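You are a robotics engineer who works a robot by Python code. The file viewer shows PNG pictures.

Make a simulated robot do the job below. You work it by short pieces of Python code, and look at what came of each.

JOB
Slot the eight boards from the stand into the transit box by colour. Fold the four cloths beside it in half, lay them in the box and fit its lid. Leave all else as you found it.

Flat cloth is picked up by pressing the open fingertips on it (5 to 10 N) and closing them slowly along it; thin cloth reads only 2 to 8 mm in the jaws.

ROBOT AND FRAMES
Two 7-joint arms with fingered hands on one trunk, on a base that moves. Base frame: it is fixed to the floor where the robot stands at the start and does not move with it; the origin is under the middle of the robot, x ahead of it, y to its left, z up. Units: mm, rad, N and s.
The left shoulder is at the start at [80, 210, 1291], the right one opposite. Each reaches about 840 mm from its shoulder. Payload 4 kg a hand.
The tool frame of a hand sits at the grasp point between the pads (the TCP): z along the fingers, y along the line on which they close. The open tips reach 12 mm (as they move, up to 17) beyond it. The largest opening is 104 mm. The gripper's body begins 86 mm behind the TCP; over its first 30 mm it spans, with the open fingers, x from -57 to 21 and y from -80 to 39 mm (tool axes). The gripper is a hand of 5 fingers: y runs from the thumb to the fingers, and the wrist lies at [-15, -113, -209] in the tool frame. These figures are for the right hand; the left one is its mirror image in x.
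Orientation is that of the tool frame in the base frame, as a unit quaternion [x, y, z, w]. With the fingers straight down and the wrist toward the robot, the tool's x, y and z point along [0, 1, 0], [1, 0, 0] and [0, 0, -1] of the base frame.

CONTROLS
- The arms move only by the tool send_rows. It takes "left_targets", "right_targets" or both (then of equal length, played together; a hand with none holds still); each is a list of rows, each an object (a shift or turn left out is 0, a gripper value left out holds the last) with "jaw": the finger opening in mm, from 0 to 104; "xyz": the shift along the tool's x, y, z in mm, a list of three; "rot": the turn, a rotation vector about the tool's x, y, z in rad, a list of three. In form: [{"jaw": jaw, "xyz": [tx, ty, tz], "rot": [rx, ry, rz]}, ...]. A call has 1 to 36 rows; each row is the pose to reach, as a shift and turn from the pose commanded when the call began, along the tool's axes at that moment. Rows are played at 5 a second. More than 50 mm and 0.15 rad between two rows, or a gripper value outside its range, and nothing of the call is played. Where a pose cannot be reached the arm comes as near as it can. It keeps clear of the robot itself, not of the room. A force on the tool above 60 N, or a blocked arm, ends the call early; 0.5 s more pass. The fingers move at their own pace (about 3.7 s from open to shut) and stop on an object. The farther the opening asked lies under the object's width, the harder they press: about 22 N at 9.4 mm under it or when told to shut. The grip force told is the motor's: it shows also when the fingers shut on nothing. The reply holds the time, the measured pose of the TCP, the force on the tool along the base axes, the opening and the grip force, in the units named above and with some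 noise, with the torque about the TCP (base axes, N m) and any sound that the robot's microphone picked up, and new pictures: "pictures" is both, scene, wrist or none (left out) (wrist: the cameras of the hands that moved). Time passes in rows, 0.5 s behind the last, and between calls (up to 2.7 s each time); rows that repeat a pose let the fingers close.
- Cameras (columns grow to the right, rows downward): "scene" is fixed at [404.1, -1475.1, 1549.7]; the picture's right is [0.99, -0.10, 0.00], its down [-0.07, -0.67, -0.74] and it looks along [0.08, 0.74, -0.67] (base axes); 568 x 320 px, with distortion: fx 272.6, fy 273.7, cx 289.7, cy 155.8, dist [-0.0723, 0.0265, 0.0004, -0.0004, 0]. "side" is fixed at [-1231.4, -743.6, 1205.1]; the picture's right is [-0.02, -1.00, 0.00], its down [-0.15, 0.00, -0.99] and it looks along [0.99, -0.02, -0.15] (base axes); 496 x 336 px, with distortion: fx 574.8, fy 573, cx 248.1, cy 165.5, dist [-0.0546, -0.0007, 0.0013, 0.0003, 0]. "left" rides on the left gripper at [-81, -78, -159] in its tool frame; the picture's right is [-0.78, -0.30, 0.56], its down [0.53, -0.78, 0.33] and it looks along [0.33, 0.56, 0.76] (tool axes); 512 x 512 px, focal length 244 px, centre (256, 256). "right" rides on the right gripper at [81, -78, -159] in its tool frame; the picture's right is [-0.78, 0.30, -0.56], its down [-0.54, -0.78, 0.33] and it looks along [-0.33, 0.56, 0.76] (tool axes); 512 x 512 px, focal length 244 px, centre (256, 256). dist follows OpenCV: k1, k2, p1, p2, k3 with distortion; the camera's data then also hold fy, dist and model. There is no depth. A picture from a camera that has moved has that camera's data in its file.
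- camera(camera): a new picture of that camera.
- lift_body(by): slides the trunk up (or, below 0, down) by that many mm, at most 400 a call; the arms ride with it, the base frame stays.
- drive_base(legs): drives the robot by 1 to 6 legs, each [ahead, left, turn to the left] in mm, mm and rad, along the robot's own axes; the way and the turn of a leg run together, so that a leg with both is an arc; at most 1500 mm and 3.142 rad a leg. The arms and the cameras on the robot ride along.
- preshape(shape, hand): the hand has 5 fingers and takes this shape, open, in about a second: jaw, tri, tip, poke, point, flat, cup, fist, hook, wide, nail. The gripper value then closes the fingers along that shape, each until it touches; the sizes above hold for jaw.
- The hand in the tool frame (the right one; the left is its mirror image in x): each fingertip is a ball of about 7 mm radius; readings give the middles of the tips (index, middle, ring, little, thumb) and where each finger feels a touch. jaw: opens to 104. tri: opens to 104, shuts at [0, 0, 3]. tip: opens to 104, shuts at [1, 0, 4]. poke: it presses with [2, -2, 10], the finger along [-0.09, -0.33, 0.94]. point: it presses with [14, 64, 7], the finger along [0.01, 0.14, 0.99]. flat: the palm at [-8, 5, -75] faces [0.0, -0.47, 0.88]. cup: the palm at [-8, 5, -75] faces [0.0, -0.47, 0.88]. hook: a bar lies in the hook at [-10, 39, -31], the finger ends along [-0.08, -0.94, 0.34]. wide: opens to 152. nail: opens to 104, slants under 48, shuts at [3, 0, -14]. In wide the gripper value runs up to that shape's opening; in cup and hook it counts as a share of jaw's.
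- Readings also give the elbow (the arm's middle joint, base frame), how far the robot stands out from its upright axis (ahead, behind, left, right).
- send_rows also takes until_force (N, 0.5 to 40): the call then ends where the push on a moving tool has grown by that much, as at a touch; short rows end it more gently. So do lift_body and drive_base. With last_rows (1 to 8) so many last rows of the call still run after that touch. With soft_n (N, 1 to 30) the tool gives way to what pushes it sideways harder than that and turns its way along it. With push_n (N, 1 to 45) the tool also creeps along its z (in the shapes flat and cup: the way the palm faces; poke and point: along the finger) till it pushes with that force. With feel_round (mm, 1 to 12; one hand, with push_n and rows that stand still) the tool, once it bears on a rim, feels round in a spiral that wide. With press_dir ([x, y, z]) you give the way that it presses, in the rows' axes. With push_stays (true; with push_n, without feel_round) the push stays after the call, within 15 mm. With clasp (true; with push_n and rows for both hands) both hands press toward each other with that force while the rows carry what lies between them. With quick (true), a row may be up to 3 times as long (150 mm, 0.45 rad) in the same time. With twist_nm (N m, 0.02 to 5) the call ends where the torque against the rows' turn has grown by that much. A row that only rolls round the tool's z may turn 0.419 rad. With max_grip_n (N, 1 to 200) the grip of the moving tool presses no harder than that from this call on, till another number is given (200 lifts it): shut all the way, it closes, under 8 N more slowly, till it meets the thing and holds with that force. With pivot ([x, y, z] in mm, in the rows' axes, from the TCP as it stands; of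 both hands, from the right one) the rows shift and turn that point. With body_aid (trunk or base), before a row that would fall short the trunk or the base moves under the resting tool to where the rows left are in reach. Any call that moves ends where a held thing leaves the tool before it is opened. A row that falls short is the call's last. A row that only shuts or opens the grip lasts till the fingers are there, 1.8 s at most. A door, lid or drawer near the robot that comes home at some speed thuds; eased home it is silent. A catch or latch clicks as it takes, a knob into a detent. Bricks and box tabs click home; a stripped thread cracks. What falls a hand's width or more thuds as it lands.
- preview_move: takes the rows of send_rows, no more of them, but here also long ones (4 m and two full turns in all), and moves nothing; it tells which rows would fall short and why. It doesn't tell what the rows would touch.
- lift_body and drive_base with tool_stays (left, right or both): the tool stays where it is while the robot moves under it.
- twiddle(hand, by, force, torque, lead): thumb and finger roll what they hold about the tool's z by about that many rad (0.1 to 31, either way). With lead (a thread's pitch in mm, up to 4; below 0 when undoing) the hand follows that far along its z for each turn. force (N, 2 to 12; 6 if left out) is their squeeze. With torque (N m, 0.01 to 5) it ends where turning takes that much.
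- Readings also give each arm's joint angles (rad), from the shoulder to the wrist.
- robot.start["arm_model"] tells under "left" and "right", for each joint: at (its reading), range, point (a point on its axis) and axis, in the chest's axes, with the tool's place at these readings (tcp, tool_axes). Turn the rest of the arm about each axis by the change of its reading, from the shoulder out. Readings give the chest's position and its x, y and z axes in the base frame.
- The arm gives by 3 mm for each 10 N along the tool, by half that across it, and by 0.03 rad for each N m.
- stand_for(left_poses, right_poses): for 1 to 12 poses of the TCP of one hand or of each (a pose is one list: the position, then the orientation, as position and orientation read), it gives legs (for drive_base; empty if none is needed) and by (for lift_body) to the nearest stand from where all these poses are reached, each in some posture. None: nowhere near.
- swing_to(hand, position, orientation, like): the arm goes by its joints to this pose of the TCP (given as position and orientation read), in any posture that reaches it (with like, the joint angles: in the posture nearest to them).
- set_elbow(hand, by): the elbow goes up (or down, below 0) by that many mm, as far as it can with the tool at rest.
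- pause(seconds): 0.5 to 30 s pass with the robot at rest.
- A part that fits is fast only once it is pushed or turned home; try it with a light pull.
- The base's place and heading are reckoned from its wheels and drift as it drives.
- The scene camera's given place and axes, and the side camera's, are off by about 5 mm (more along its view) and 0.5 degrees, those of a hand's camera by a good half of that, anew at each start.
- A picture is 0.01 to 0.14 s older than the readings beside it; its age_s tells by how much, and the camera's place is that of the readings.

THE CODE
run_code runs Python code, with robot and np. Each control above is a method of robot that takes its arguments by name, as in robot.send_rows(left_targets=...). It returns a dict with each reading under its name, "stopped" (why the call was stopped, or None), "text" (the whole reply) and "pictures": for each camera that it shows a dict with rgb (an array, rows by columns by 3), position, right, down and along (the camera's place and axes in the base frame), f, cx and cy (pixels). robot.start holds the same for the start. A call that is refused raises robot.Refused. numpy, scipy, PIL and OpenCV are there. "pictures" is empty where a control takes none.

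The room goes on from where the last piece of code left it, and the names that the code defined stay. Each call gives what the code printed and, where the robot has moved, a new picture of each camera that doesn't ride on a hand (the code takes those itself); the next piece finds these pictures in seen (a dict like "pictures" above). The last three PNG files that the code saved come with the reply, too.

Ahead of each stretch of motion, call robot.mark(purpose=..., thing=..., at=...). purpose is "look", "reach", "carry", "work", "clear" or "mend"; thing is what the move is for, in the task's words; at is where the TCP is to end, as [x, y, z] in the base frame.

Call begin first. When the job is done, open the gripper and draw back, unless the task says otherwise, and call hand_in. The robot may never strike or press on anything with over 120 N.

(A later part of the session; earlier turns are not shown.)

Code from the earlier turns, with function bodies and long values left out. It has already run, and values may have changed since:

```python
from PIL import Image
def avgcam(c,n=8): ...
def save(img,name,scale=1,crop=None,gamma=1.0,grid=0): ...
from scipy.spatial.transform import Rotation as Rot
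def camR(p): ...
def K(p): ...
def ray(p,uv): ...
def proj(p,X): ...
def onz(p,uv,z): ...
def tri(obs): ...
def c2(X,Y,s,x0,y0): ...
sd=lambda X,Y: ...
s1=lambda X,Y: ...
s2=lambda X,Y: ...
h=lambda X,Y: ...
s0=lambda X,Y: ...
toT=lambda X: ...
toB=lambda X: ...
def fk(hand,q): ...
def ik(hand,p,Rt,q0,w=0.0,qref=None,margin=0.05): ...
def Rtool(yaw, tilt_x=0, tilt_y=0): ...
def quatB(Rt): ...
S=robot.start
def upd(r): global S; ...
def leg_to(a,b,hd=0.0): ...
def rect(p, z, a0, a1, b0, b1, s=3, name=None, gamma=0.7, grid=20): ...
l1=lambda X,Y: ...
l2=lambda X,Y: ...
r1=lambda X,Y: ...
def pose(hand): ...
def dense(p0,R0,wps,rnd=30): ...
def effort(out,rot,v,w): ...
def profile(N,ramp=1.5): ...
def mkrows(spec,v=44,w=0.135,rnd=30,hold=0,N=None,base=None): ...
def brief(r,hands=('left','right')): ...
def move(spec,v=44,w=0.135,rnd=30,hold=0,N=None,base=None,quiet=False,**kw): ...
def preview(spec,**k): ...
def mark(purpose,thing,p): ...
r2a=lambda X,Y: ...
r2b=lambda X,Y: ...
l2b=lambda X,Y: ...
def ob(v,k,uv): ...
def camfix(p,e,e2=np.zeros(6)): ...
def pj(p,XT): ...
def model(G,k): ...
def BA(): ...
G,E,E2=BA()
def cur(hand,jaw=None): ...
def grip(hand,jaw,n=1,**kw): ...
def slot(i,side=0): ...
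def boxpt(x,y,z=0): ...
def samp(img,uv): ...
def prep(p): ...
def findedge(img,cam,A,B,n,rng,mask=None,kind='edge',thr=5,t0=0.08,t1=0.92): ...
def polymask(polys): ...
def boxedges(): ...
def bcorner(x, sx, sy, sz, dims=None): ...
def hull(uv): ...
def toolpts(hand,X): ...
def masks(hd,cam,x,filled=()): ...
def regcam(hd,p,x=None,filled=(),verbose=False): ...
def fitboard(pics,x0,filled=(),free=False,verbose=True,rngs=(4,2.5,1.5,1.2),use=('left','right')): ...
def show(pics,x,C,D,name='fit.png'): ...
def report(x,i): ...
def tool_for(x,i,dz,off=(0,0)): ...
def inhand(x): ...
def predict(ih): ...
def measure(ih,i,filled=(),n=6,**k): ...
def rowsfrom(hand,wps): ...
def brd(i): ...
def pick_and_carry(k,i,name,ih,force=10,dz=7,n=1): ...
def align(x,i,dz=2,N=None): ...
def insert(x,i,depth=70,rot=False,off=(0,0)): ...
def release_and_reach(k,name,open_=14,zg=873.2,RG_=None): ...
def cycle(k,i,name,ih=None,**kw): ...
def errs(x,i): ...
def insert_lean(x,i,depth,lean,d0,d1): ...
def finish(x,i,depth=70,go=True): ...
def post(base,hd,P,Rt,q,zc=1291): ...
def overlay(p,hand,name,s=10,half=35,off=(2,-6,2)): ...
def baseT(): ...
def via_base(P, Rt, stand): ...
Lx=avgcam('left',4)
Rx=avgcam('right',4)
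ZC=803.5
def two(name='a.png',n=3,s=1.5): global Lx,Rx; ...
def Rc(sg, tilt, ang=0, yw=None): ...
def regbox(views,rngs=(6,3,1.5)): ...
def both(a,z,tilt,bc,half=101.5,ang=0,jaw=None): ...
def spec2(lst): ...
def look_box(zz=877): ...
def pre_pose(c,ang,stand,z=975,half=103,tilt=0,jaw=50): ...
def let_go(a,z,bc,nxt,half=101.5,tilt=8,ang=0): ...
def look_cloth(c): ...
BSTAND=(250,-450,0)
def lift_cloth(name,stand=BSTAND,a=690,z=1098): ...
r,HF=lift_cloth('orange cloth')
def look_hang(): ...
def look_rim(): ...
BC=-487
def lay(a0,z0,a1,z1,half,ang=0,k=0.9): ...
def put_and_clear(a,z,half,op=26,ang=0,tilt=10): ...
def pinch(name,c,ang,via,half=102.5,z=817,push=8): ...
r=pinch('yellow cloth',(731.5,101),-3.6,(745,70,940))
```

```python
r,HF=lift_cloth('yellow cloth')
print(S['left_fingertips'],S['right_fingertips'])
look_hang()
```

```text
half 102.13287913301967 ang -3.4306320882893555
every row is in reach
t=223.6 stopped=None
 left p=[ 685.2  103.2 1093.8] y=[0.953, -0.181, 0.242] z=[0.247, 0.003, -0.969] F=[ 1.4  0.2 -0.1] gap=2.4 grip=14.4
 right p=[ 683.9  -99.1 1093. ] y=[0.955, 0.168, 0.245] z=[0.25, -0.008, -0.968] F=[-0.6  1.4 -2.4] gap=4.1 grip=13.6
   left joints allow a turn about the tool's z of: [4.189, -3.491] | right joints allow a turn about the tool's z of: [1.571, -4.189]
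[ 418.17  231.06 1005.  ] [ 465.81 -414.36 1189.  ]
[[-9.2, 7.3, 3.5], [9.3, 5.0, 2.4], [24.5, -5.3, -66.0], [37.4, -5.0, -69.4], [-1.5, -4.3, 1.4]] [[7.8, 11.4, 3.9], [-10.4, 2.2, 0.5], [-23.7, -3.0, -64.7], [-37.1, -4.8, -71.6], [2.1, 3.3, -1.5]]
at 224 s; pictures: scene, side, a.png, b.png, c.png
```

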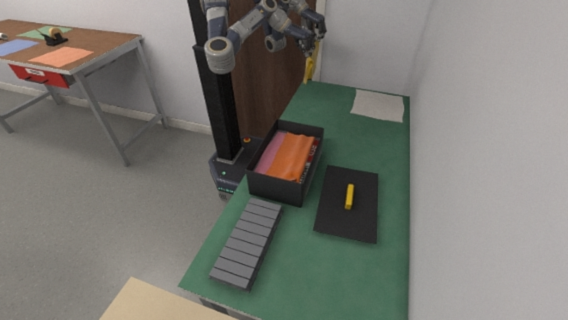

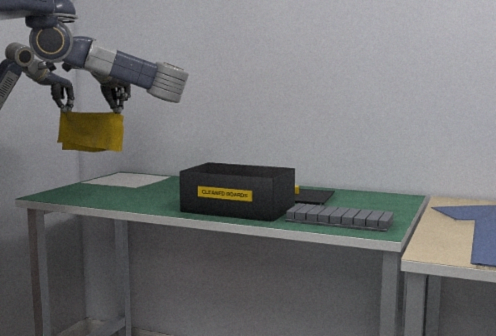

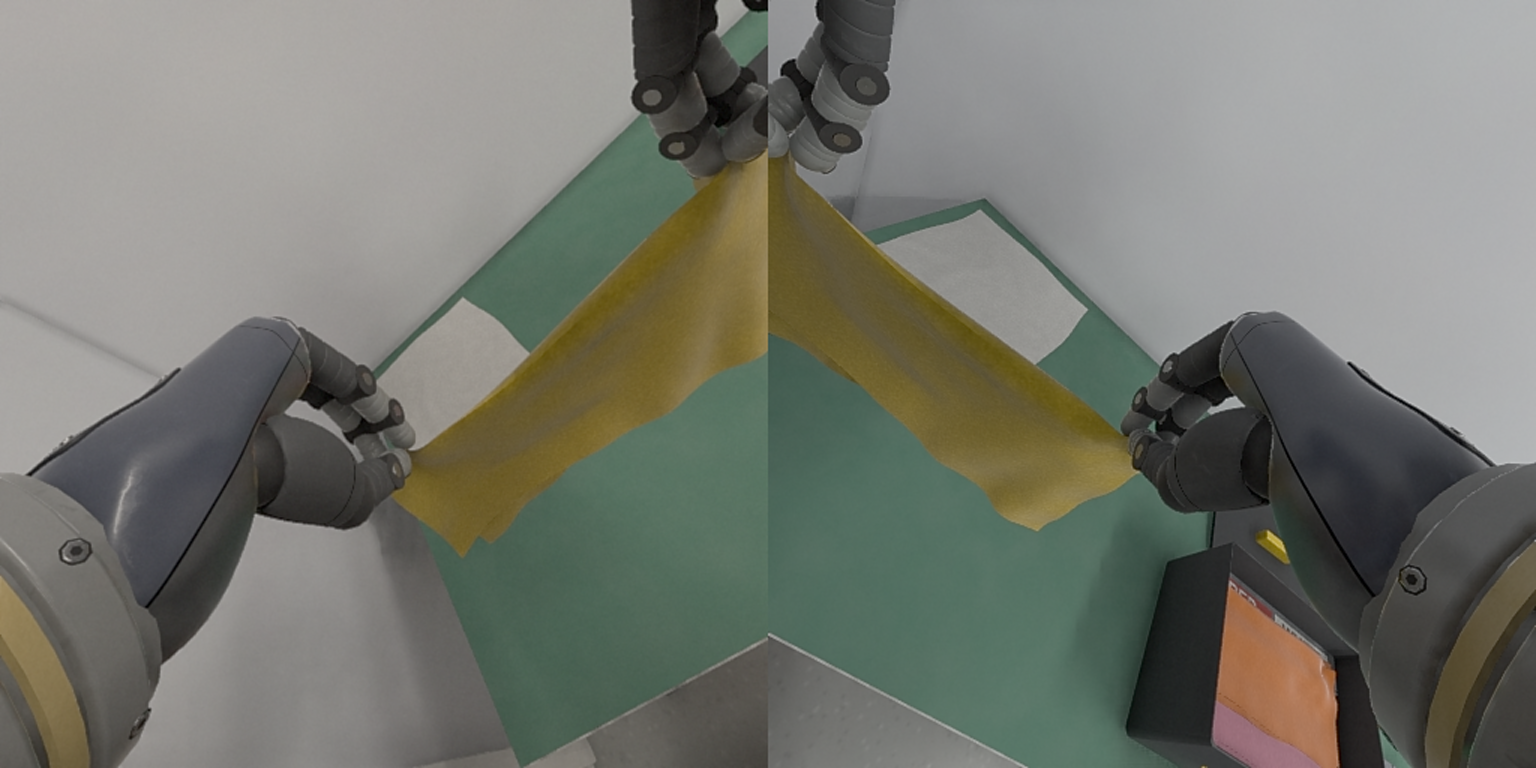

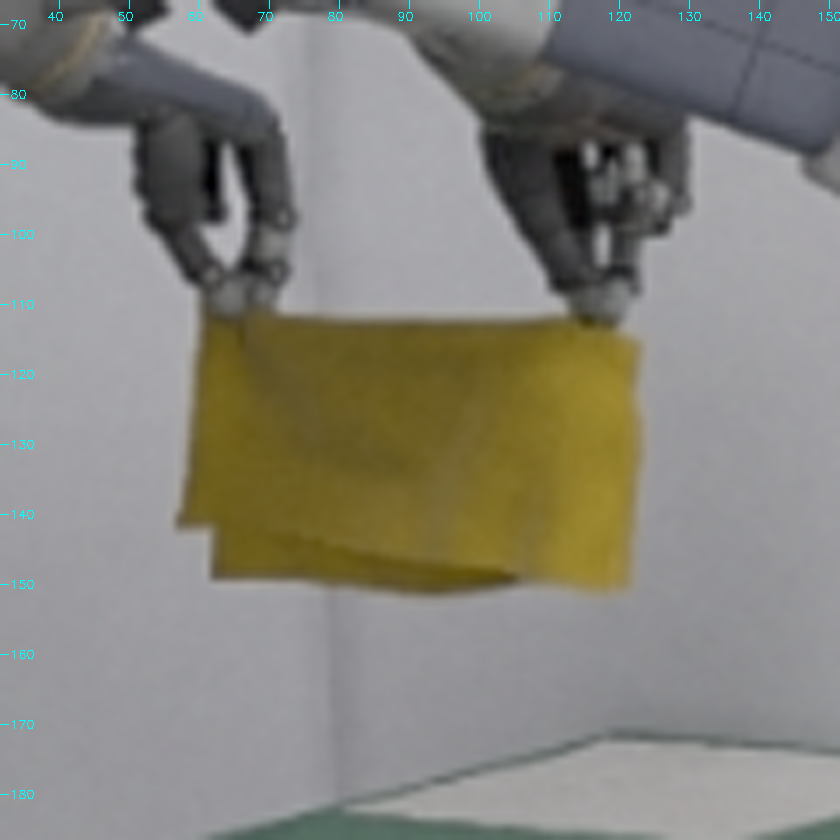

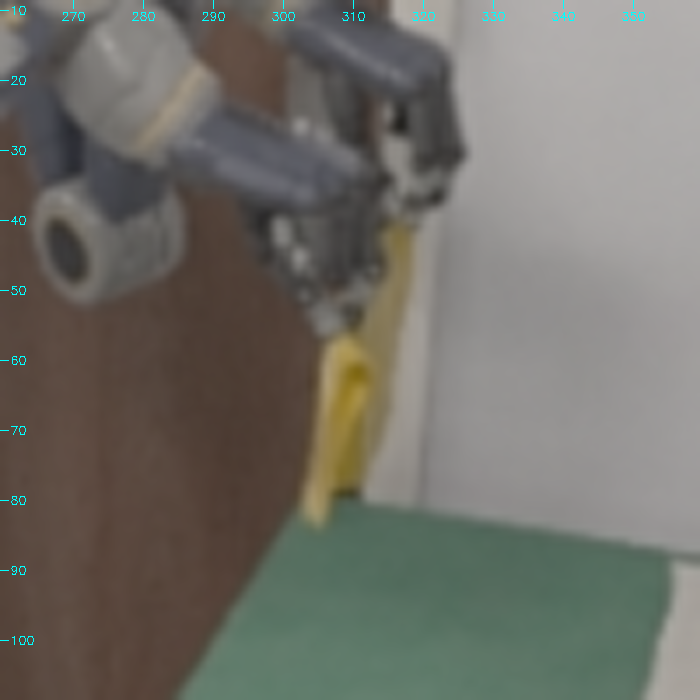

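```python
bc=(pose('left')[0][1]+pose('right')[0][1])/2; HF=101.5
mark('mend','yellow cloth',(790,bc-HF,820))
lst=[both(660,975,12,bc,HF),both(664,950,10,bc,HF),both(730,885,6,bc,HF),both(792,826,1,bc,HF)]
spec=spec2(lst); preview(spec,v=22)
r=move(spec,v=22,rnd=[10,6,20,0])
p,Rm=pose('right')
r=upd(robot.send_rows(right_targets=rowsfrom('right',[(p,Rm,50)]*5+[(p+[0,0,4],Rm,50),(p+[0,0,8],Rm,50),(p+[0,0,10],Rm,50)]))); brief(r)
look_cloth((760,bc))
Sd=avgcam('side',6);Sc=avgcam('scene',6); save(Sc['rgb'],'b.png',10,(280,60,370,140),0.7,10)
```

```text
every row is in reach
left fingertips at the last pose, as now bent (base frame): [[767.0, -239.0, 822.0], [775.0, -223.0, 824.0], [775.0, -204.0, 892.0], [781.0, -194.0, 896.0], [762.0, -226.0, 825.0]]
right fingertips at the last pose, as now bent (base frame): [[696.0, -407.0, 822.0], [684.0, -422.0, 826.0], [672.0, -435.0, 891.0], [668.0, -446.0, 897.0], [687.0, -411.0, 827.0]]
t=227.3 stopped=None
 left p=[792.1 104.1 825.7] y=[0.985, -0.175, 0.017] z=[0.017, -0.001, -1.0] F=[-0.7 -2.1  2.1] gap=2.4 grip=13.6
 right p=[792.2 -98.3 825.9] y=[0.984, 0.18, 0.017] z=[0.017, 0.002, -1.0] F=[-0.2  0.9 -0.4] gap=4.1 grip=13.6
   left joints allow a turn about the tool's z of: [1.92, -1.92] | right joints allow a turn about the tool's z of: [2.269, -0.349]
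t=230.2 stopped=None
 left p=[792.4 103.5 826.3] y=[0.984, -0.175, 0.02] z=[0.02, -0.0, -1.0] F=[ 1.2 -0.2  1.2] gap=2.0 grip=13.5
 right p=[791.7 -99.  836.4] y=[0.984, 0.18, 0.02] z=[0.021, 0.0, -1.0] F=[-0.7  0.1 -1.9] gap=49.0 grip=0.1
   right joints allow a turn about the tool's z of: [2.269, -0.349]
at 230 s; pictures: scene, side, a.png, c.png, b.png
```

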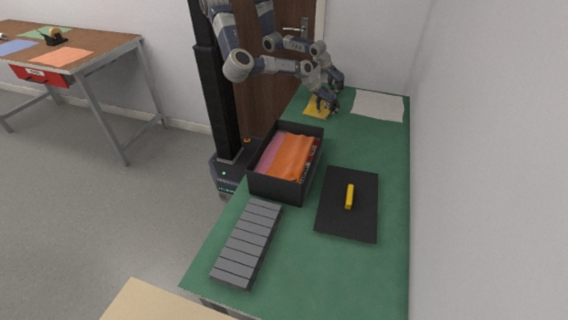

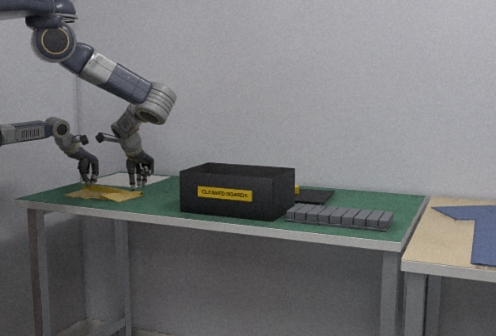

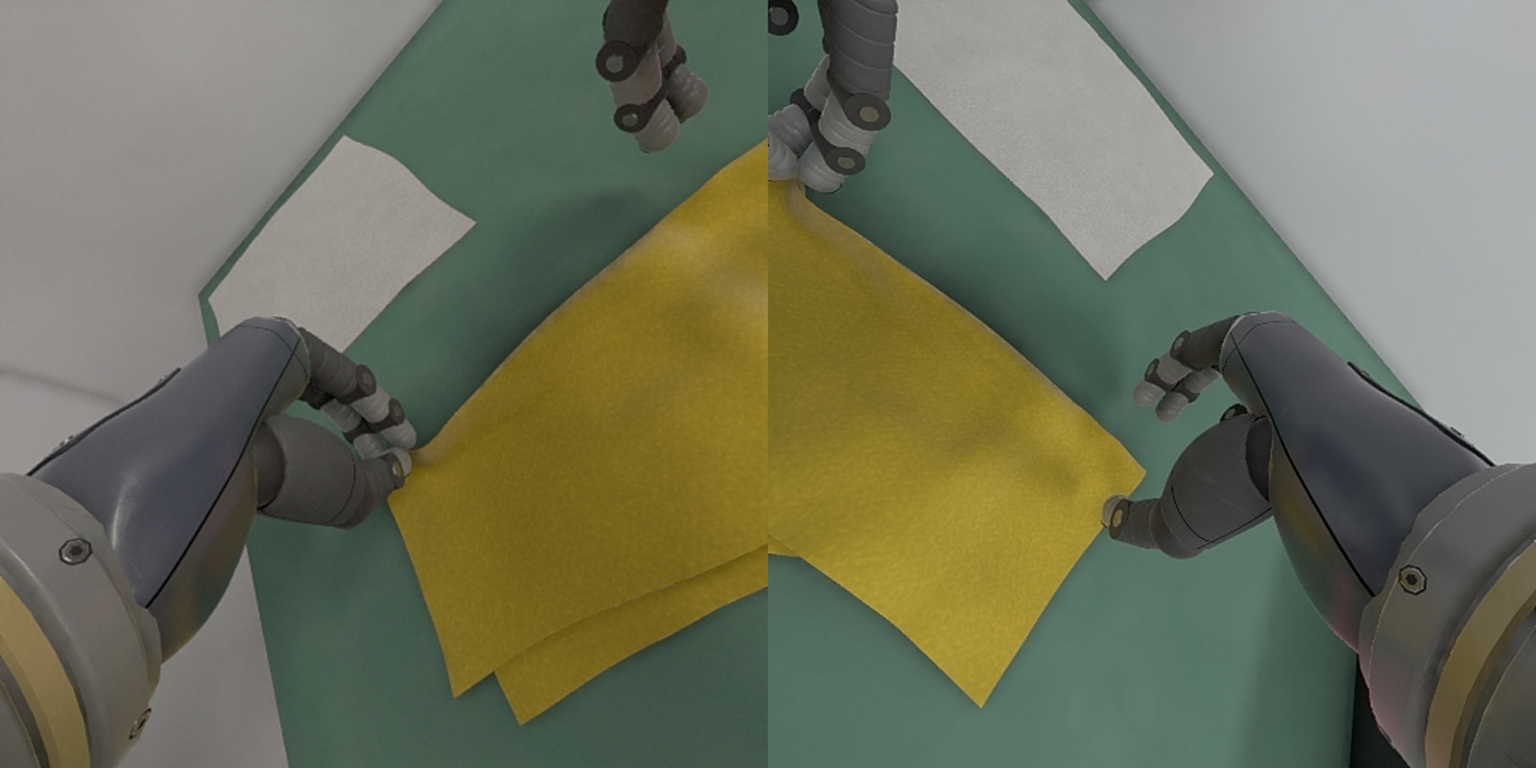

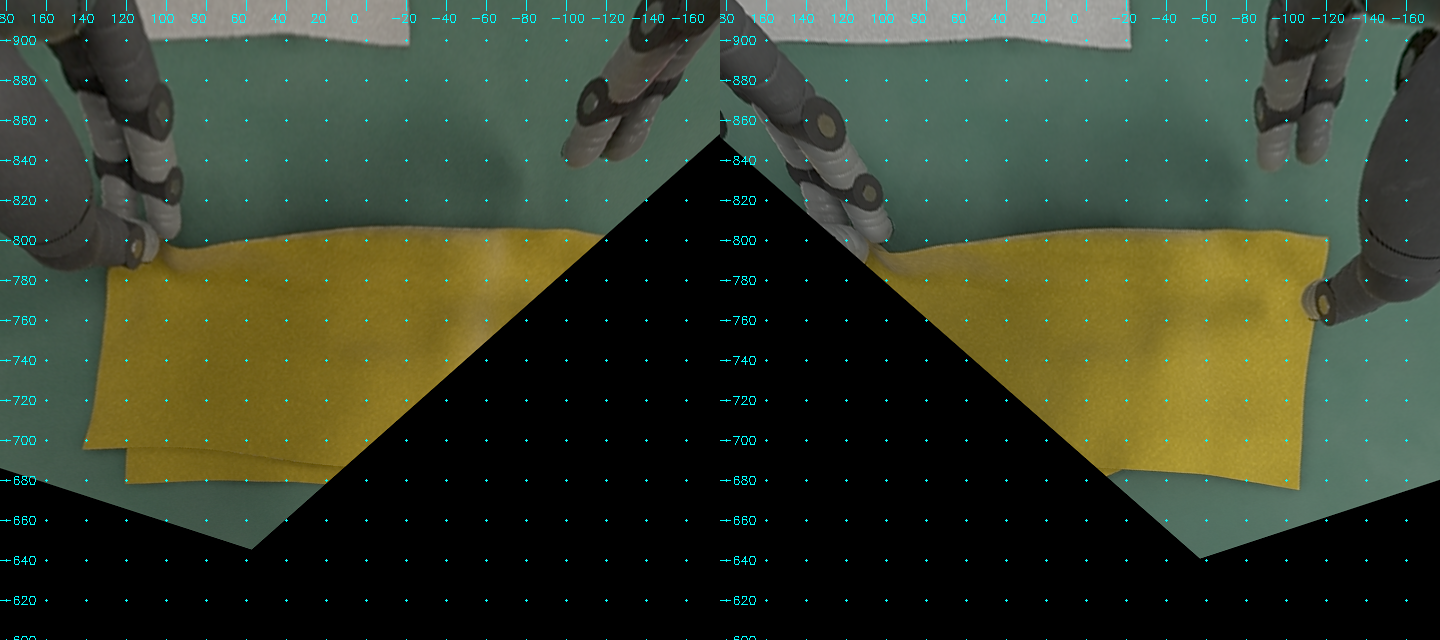

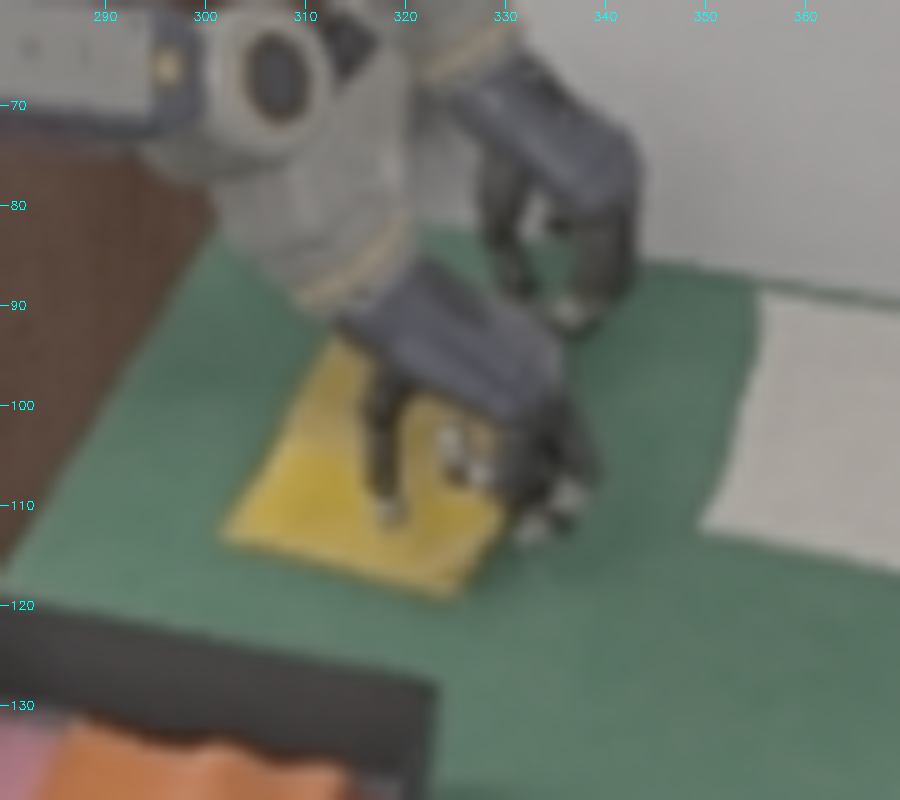

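```python
Rn=Rc(-1,1,0,12)
r=move({'right':[((789,-94,826),Rn,50),((789,-94,819),Rn,50)]},v=8)
rows=[{}]*7+[{'jaw':float(j),'xyz':[0,float(s),0]} for j,s in zip(np.linspace(45,0,10),np.linspace(0.5,5,10))]+[{'jaw':0,'xyz':[0,5,0]}]*4
r=upd(robot.send_rows(right_targets=rows,push_n=7,max_grip_n=14)); brief(r); print(S['right_fingertips'])
look_cloth((760,bc))
```

```text
t=231.3 stopped=None
 right p=[788.4 -93.3 818.4] y=[0.979, 0.202, 0.017] z=[0.017, 0.003, -1.0] F=[ 0.5 -0.6 -0.1] gap=49.0 grip=0.0
   right joints allow a turn about the tool's z of: [2.269, -0.349]
t=237.9 stopped=None
 left p=[791.6 103.9 826.4] y=[0.984, -0.175, 0.02] z=[0.02, -0.0, -1.0] F=[-1.  -1.4  0.6] gap=2.0 grip=14.1
 right p=[793.2 -92.3 811.2] y=[0.979, 0.202, 0.017] z=[0.017, 0.003, -1.0] F=[-4.8 -0.3  7.6] gap=8.2 grip=13.8
   right joints allow a turn about the tool's z of: [2.094, -0.349]
[[8.9, 8.7, 2.8], [-8.3, 6.6, 1.6], [-24.7, -4.6, -64.6], [-36.7, -6.1, -71.0], [1.1, -6.4, 1.3]]
at 238 s; pictures: scene, side, a.png, c.png
```

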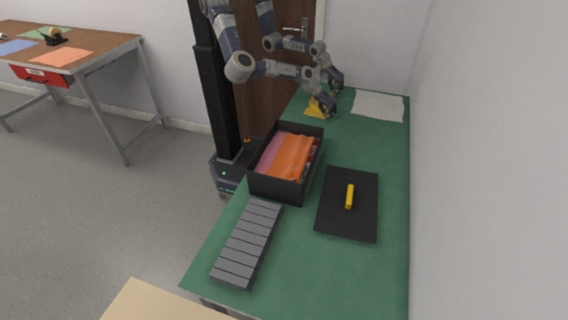

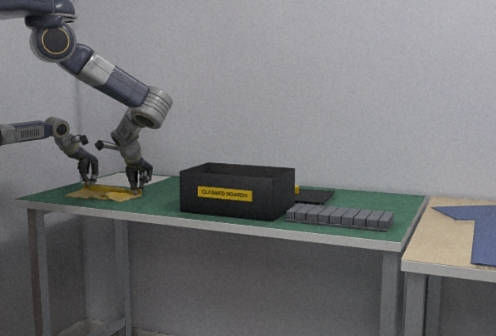

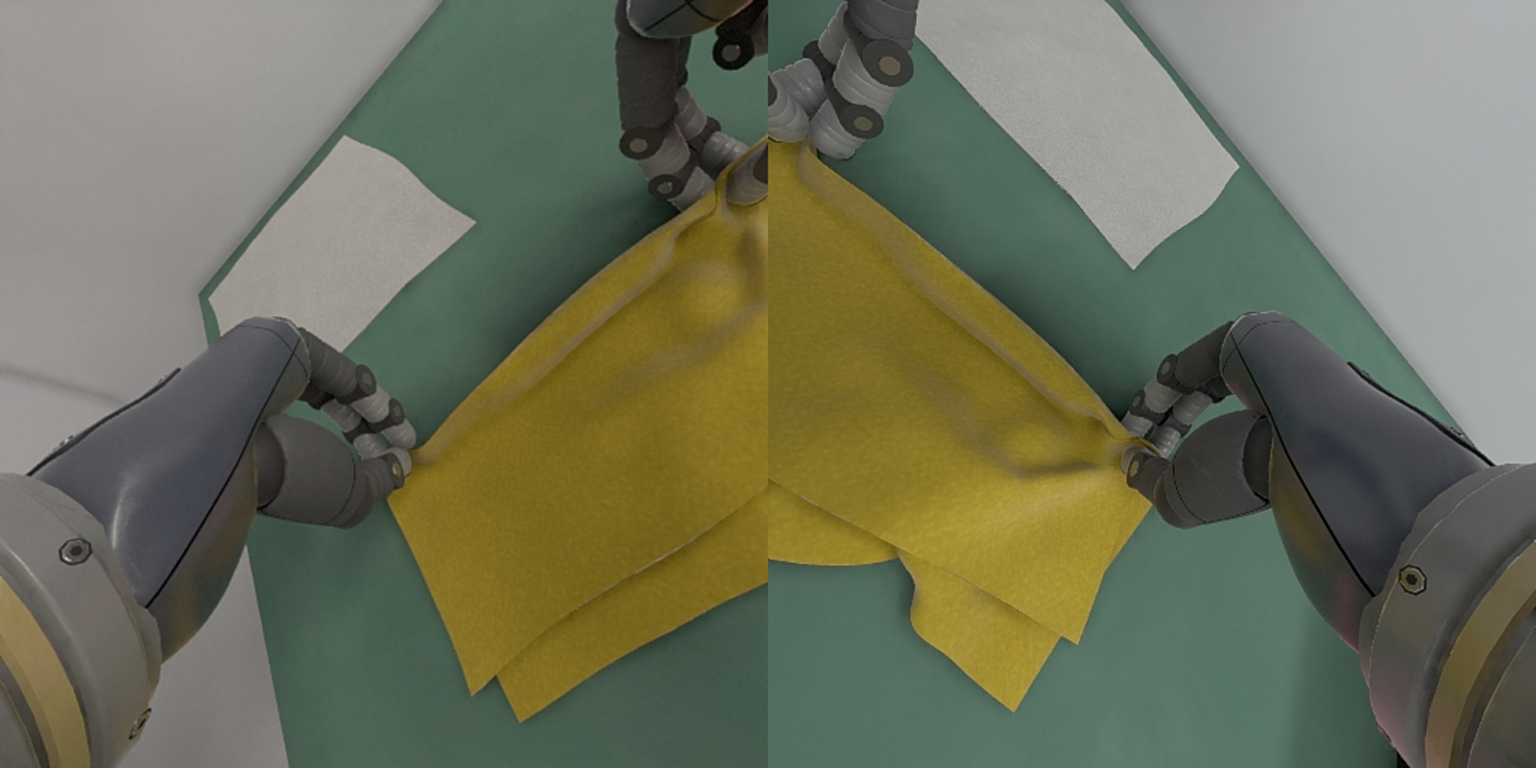

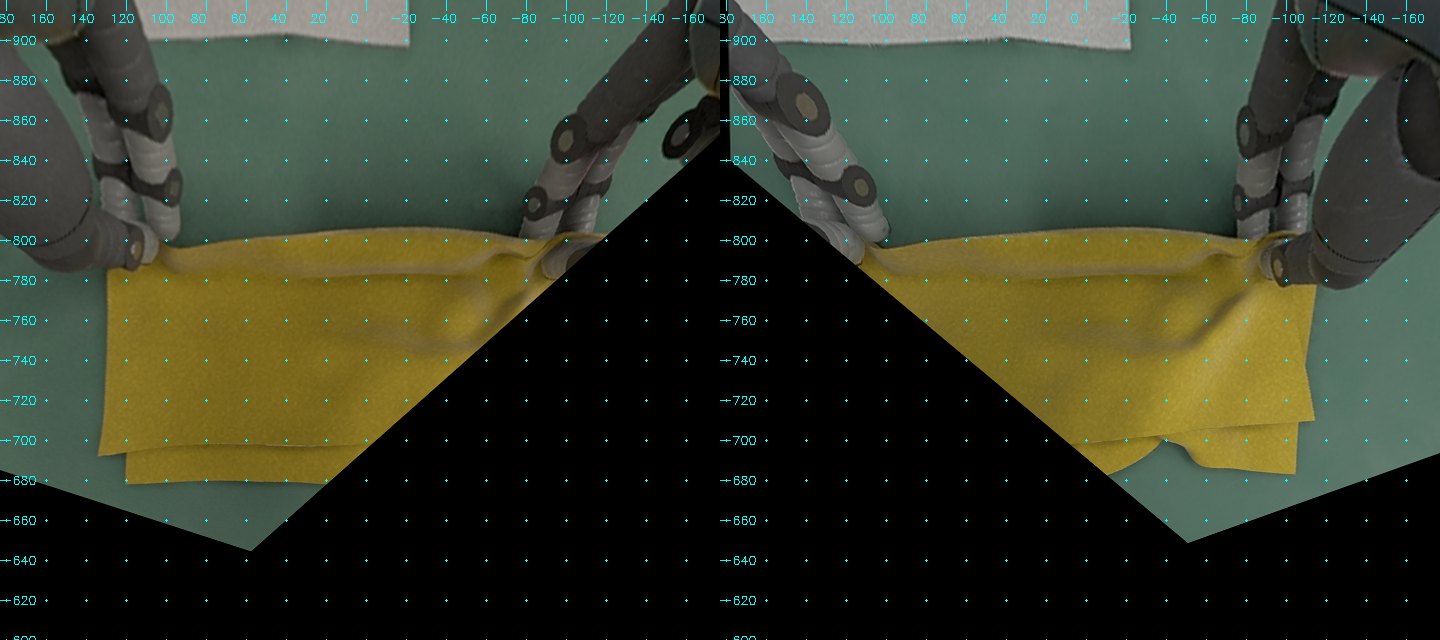

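```python
DZR=-10
def both(a,z,tilt,bc,half=101.5,ang=0,jaw=None):
    d=Rot.from_euler('z',ang,degrees=True).apply([0,half,0])
    return (np.array([a,bc,z-DZR/2])+d,Rc(1,tilt,ang),jaw),(np.array([a,bc,z+DZR/2])-d,Rc(-1,tilt,ang),jaw)
HF=100
pl,Rl=pose('left');pr,Rr_=pose('right')
l,r_=both(690,1096,15,BC,HF,0); el=via_base(l[0],l[1],BSTAND); er=via_base(r_[0],r_[1],BSTAND)
mid=both(765,935,6,5,HF)
mark('work','yellow cloth',er[0])
r=move({'left':[(pl+[0,0,25],Rl),mid[0],el],'right':[(pr+[0,0,28],Rr_),mid[1],er]},v=28,rnd=[10,60,0])
print(S['left_fingertips'],S['right_fingertips'])
look_hang()
```

```text
t=240.8 stopped=None
 left p=[ 686.3  101.3 1100.9] y=[0.951, -0.175, 0.256] z=[0.26, 0.001, -0.966] F=[ 1.3  0.7 -1.5] gap=2.0 grip=14.3
 right p=[ 685.6  -98.4 1087.2] y=[0.953, 0.177, 0.247] z=[0.251, -0.001, -0.968] F=[-1.  -0.2 -1.4] gap=2.0 grip=14.5
   left joints allow a turn about the tool's z of: [4.189, -3.491] | right joints allow a turn about the tool's z of: [1.571, -4.189]
[[-9.2, 7.3, 3.5], [9.3, 5.0, 2.4], [24.5, -5.3, -66.0], [37.4, -5.0, -69.4], [-1.5, -4.3, 1.4]] [[8.8, 7.6, 4.2], [-7.7, 5.7, 2.9], [-24.7, -4.6, -64.6], [-36.7, -6.1, -71.0], [1.0, -5.3, 2.3]]
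at 242 s; pictures: scene, side, a.png, b.png, c.png
```

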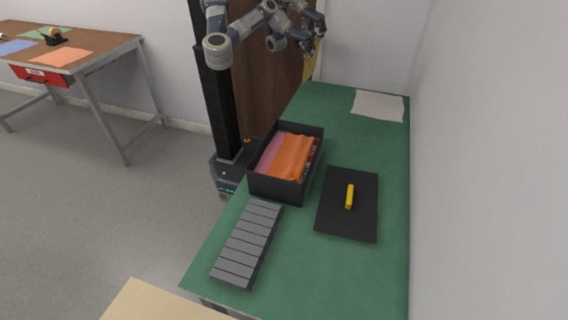

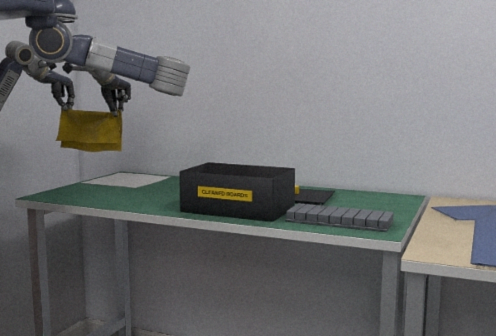

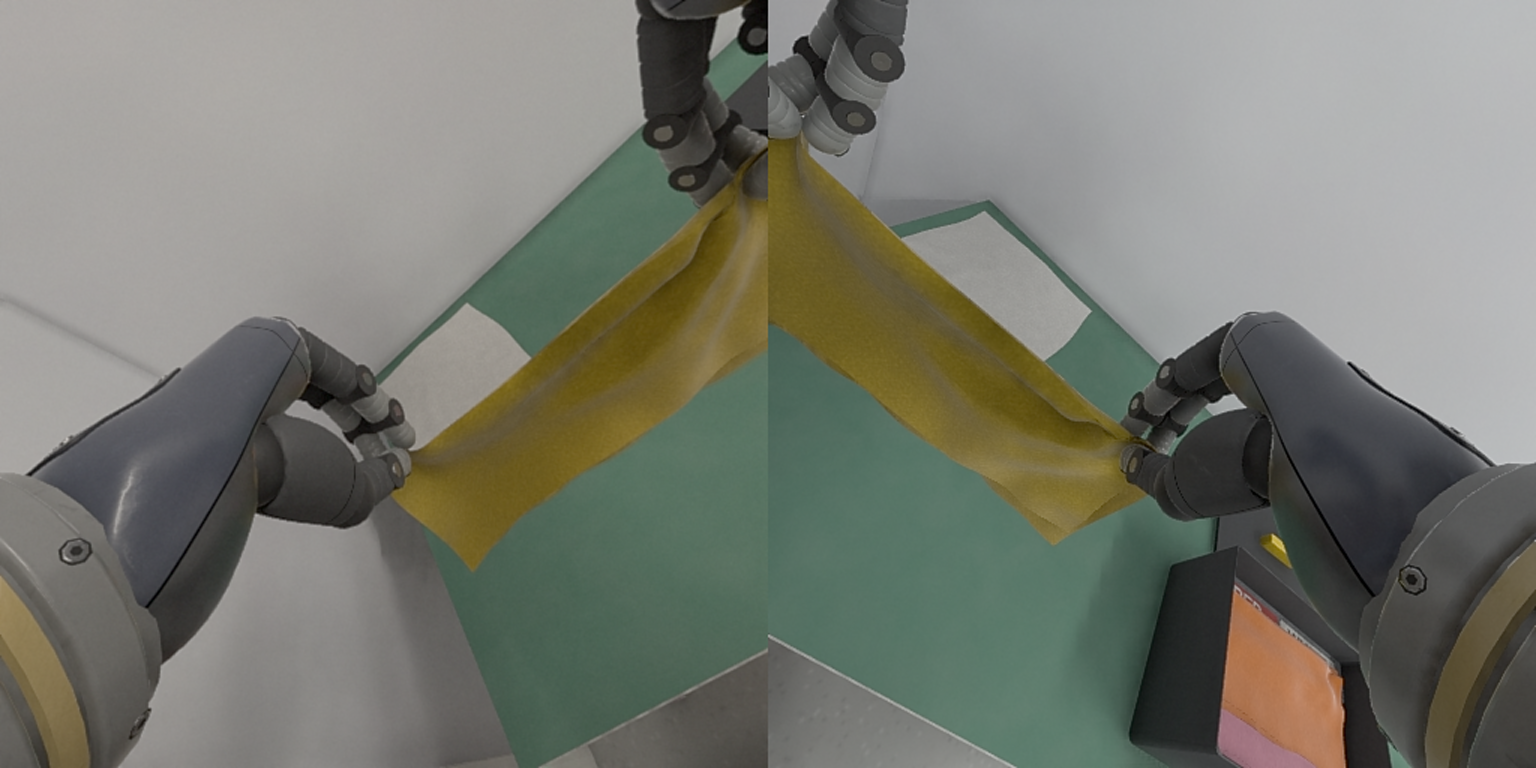

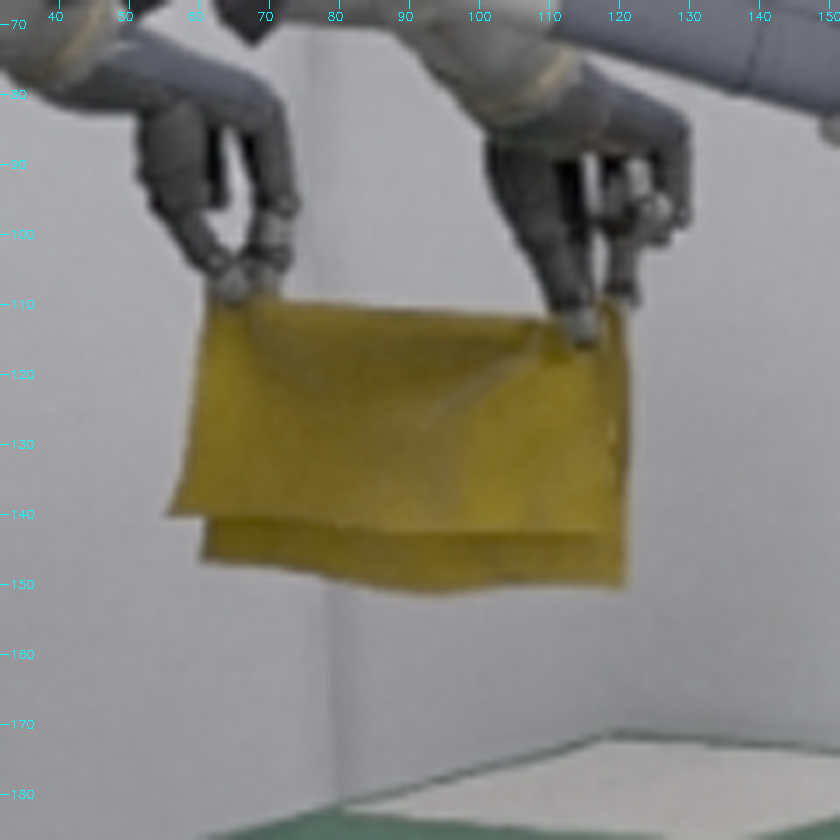

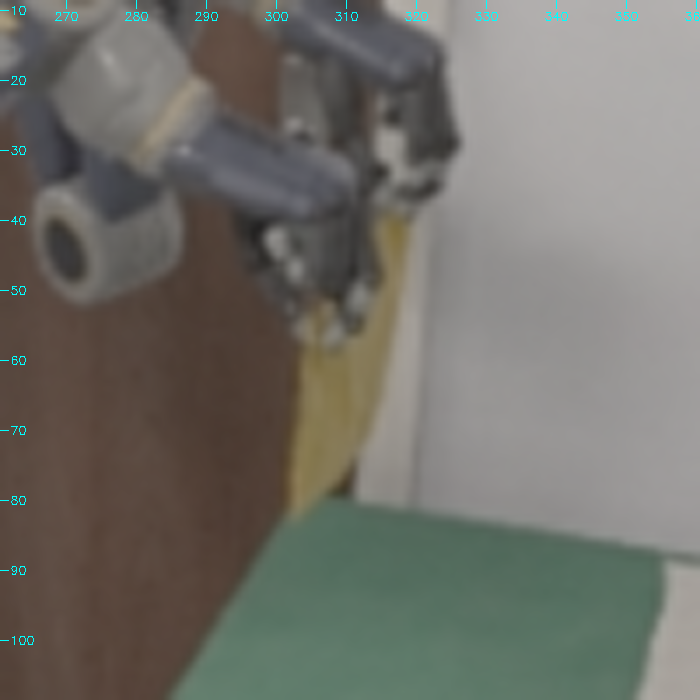

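```python
mark('carry','yellow cloth',(745,BC-100,908))
r=upd(robot.drive_base(legs=[leg_to(*BSTAND)])); brief(r); print(baseT())
look_rim()
```

```text
t=245.2 stopped=None
 left p=[ 691.3 -386.2 1100.8] y=[0.952, -0.172, 0.253] z=[0.257, 0.001, -0.966] F=[-0.6  1.1  1. ] gap=2.0 grip=14.1
 right p=[ 691.2 -586.3 1087.5] y=[0.952, 0.179, 0.247] z=[0.251, -0.0, -0.968] F=[-1.4  0.6 -1.7] gap=2.0 grip=14.2
[ 247.85 -444.08    0.45]
at 246 s; pictures: scene, side, a.png, b.png, c.png
```

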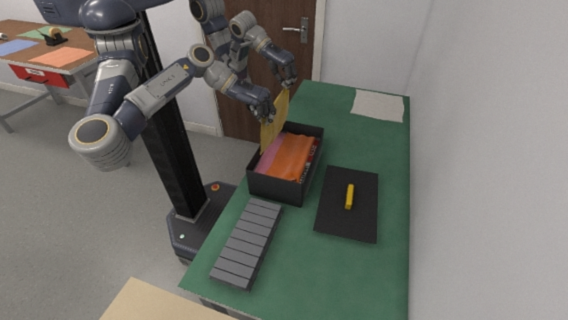

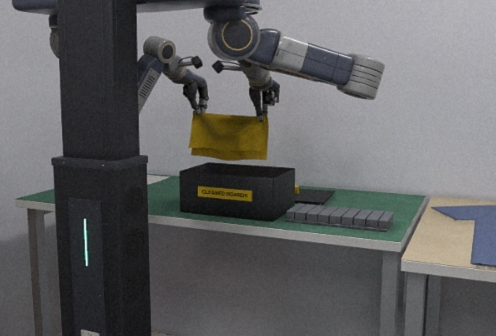

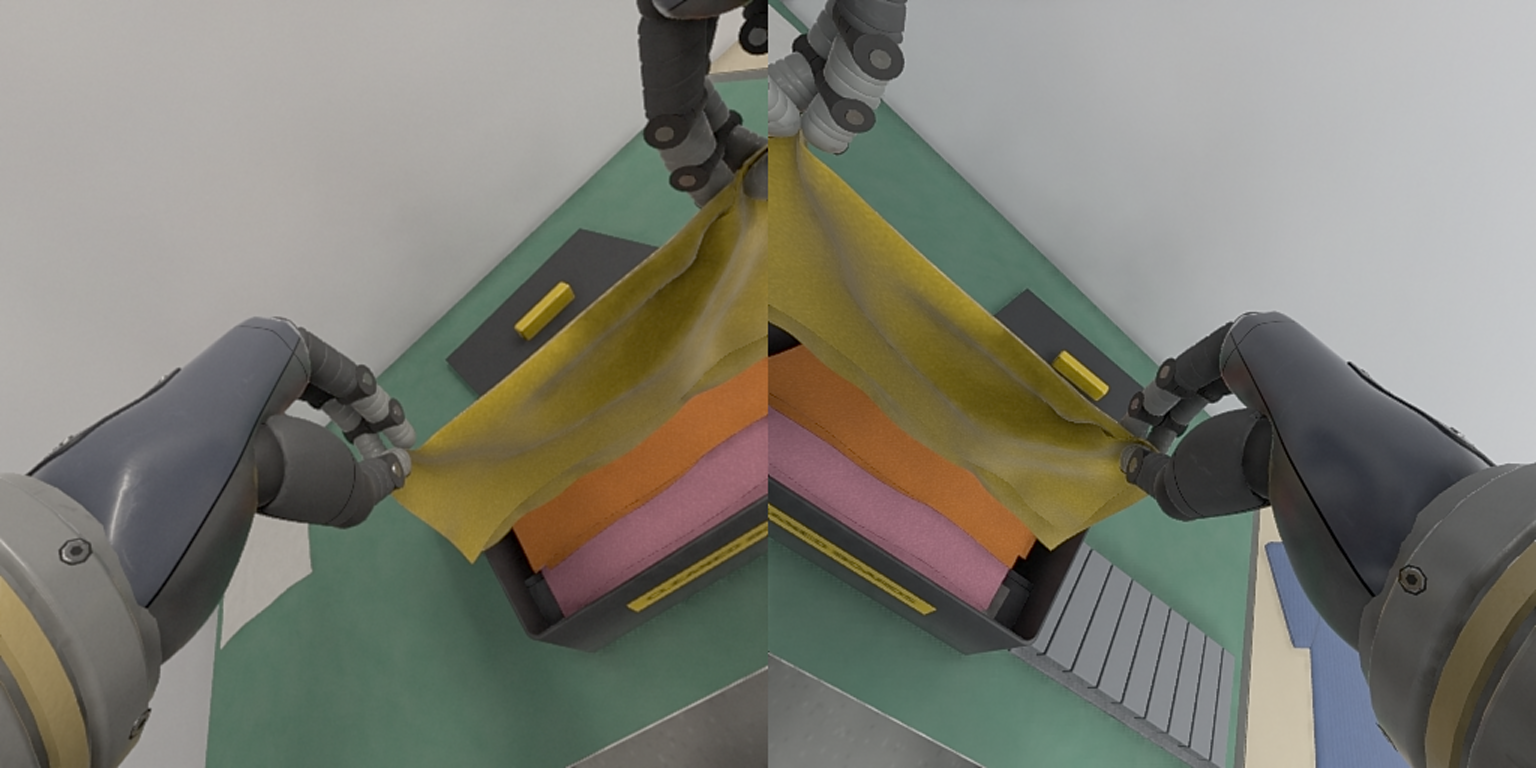

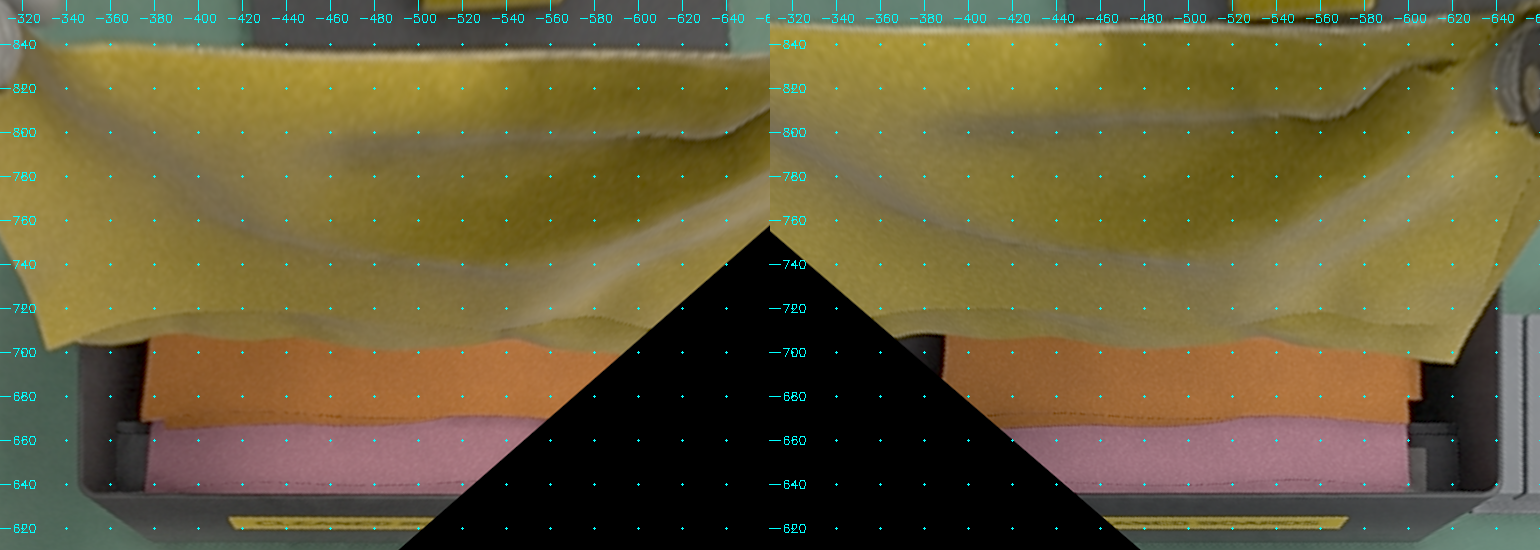

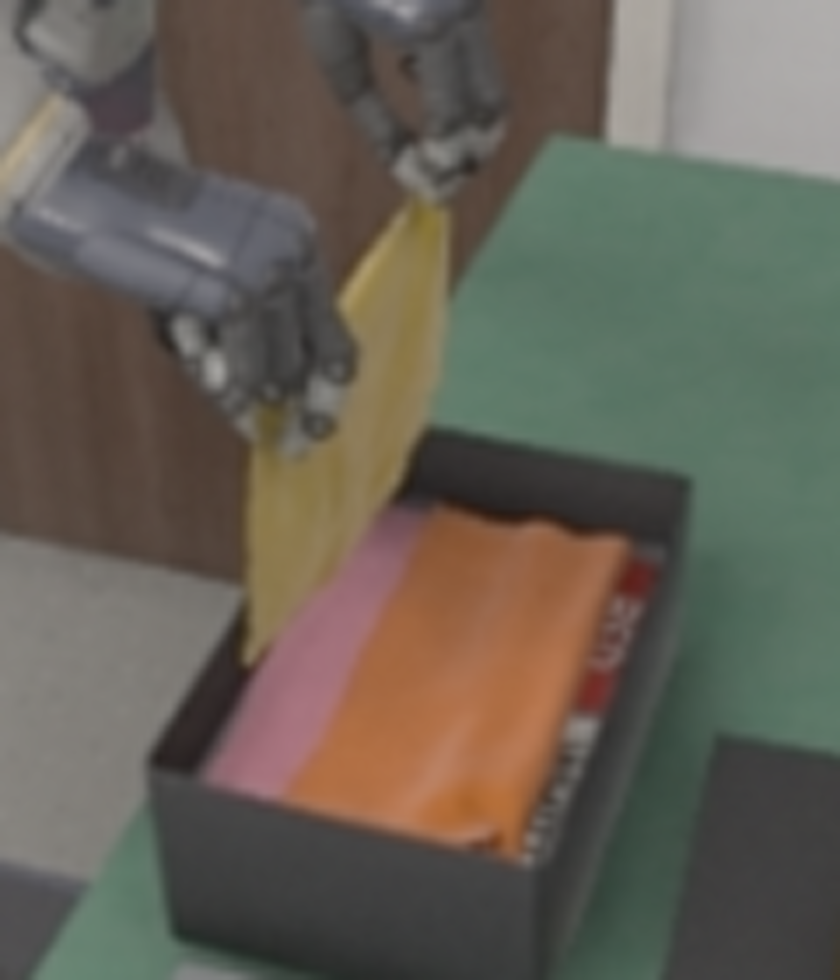

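```python
BC=-496
def lay2(path,half,v=12):
    spec=spec2([both(a,z,t,BC,half) for a,z,t in path]); rn=[8,5]+[3]*(len(path)-4)+[10,0]
    rows=mkrows(spec,v=v,rnd=rn); print(len(rows['left_targets']))
    t=robot.preview_move(**rows)['text']; print(t.split('\n')[0])
    if not t.startswith('every'): print(t); return None
    return move(spec,v=v,rnd=rn)
r=lay2([(664,1052,14),(660,1028,14),(645,1020,14),(644,1010,14),(661,994,13),(646,991,12),(646,984,12),(657,973,12),(695,942,10),(730,918,8)],HF,v=11)
look_box(884)
```

```text
24
every row is in reach
t=250.8 stopped=None
 left p=[ 730.2 -395.2  923.4] y=[0.976, -0.171, 0.137] z=[0.138, -0.004, -0.99] F=[-1.3  0.7  0.2] gap=2.0 grip=13.9
 right p=[ 730.2 -595.1  912.8] y=[0.975, 0.174, 0.137] z=[0.139, -0.002, -0.99] F=[-1.   0.3 -0.3] gap=2.0 grip=13.5
   left joints allow a turn about the tool's z of: [3.84, -3.142] | right joints allow a turn about the tool's z of: [1.396, -6.109]
at 251 s; pictures: scene, side, a.png, c.png, b.png
```

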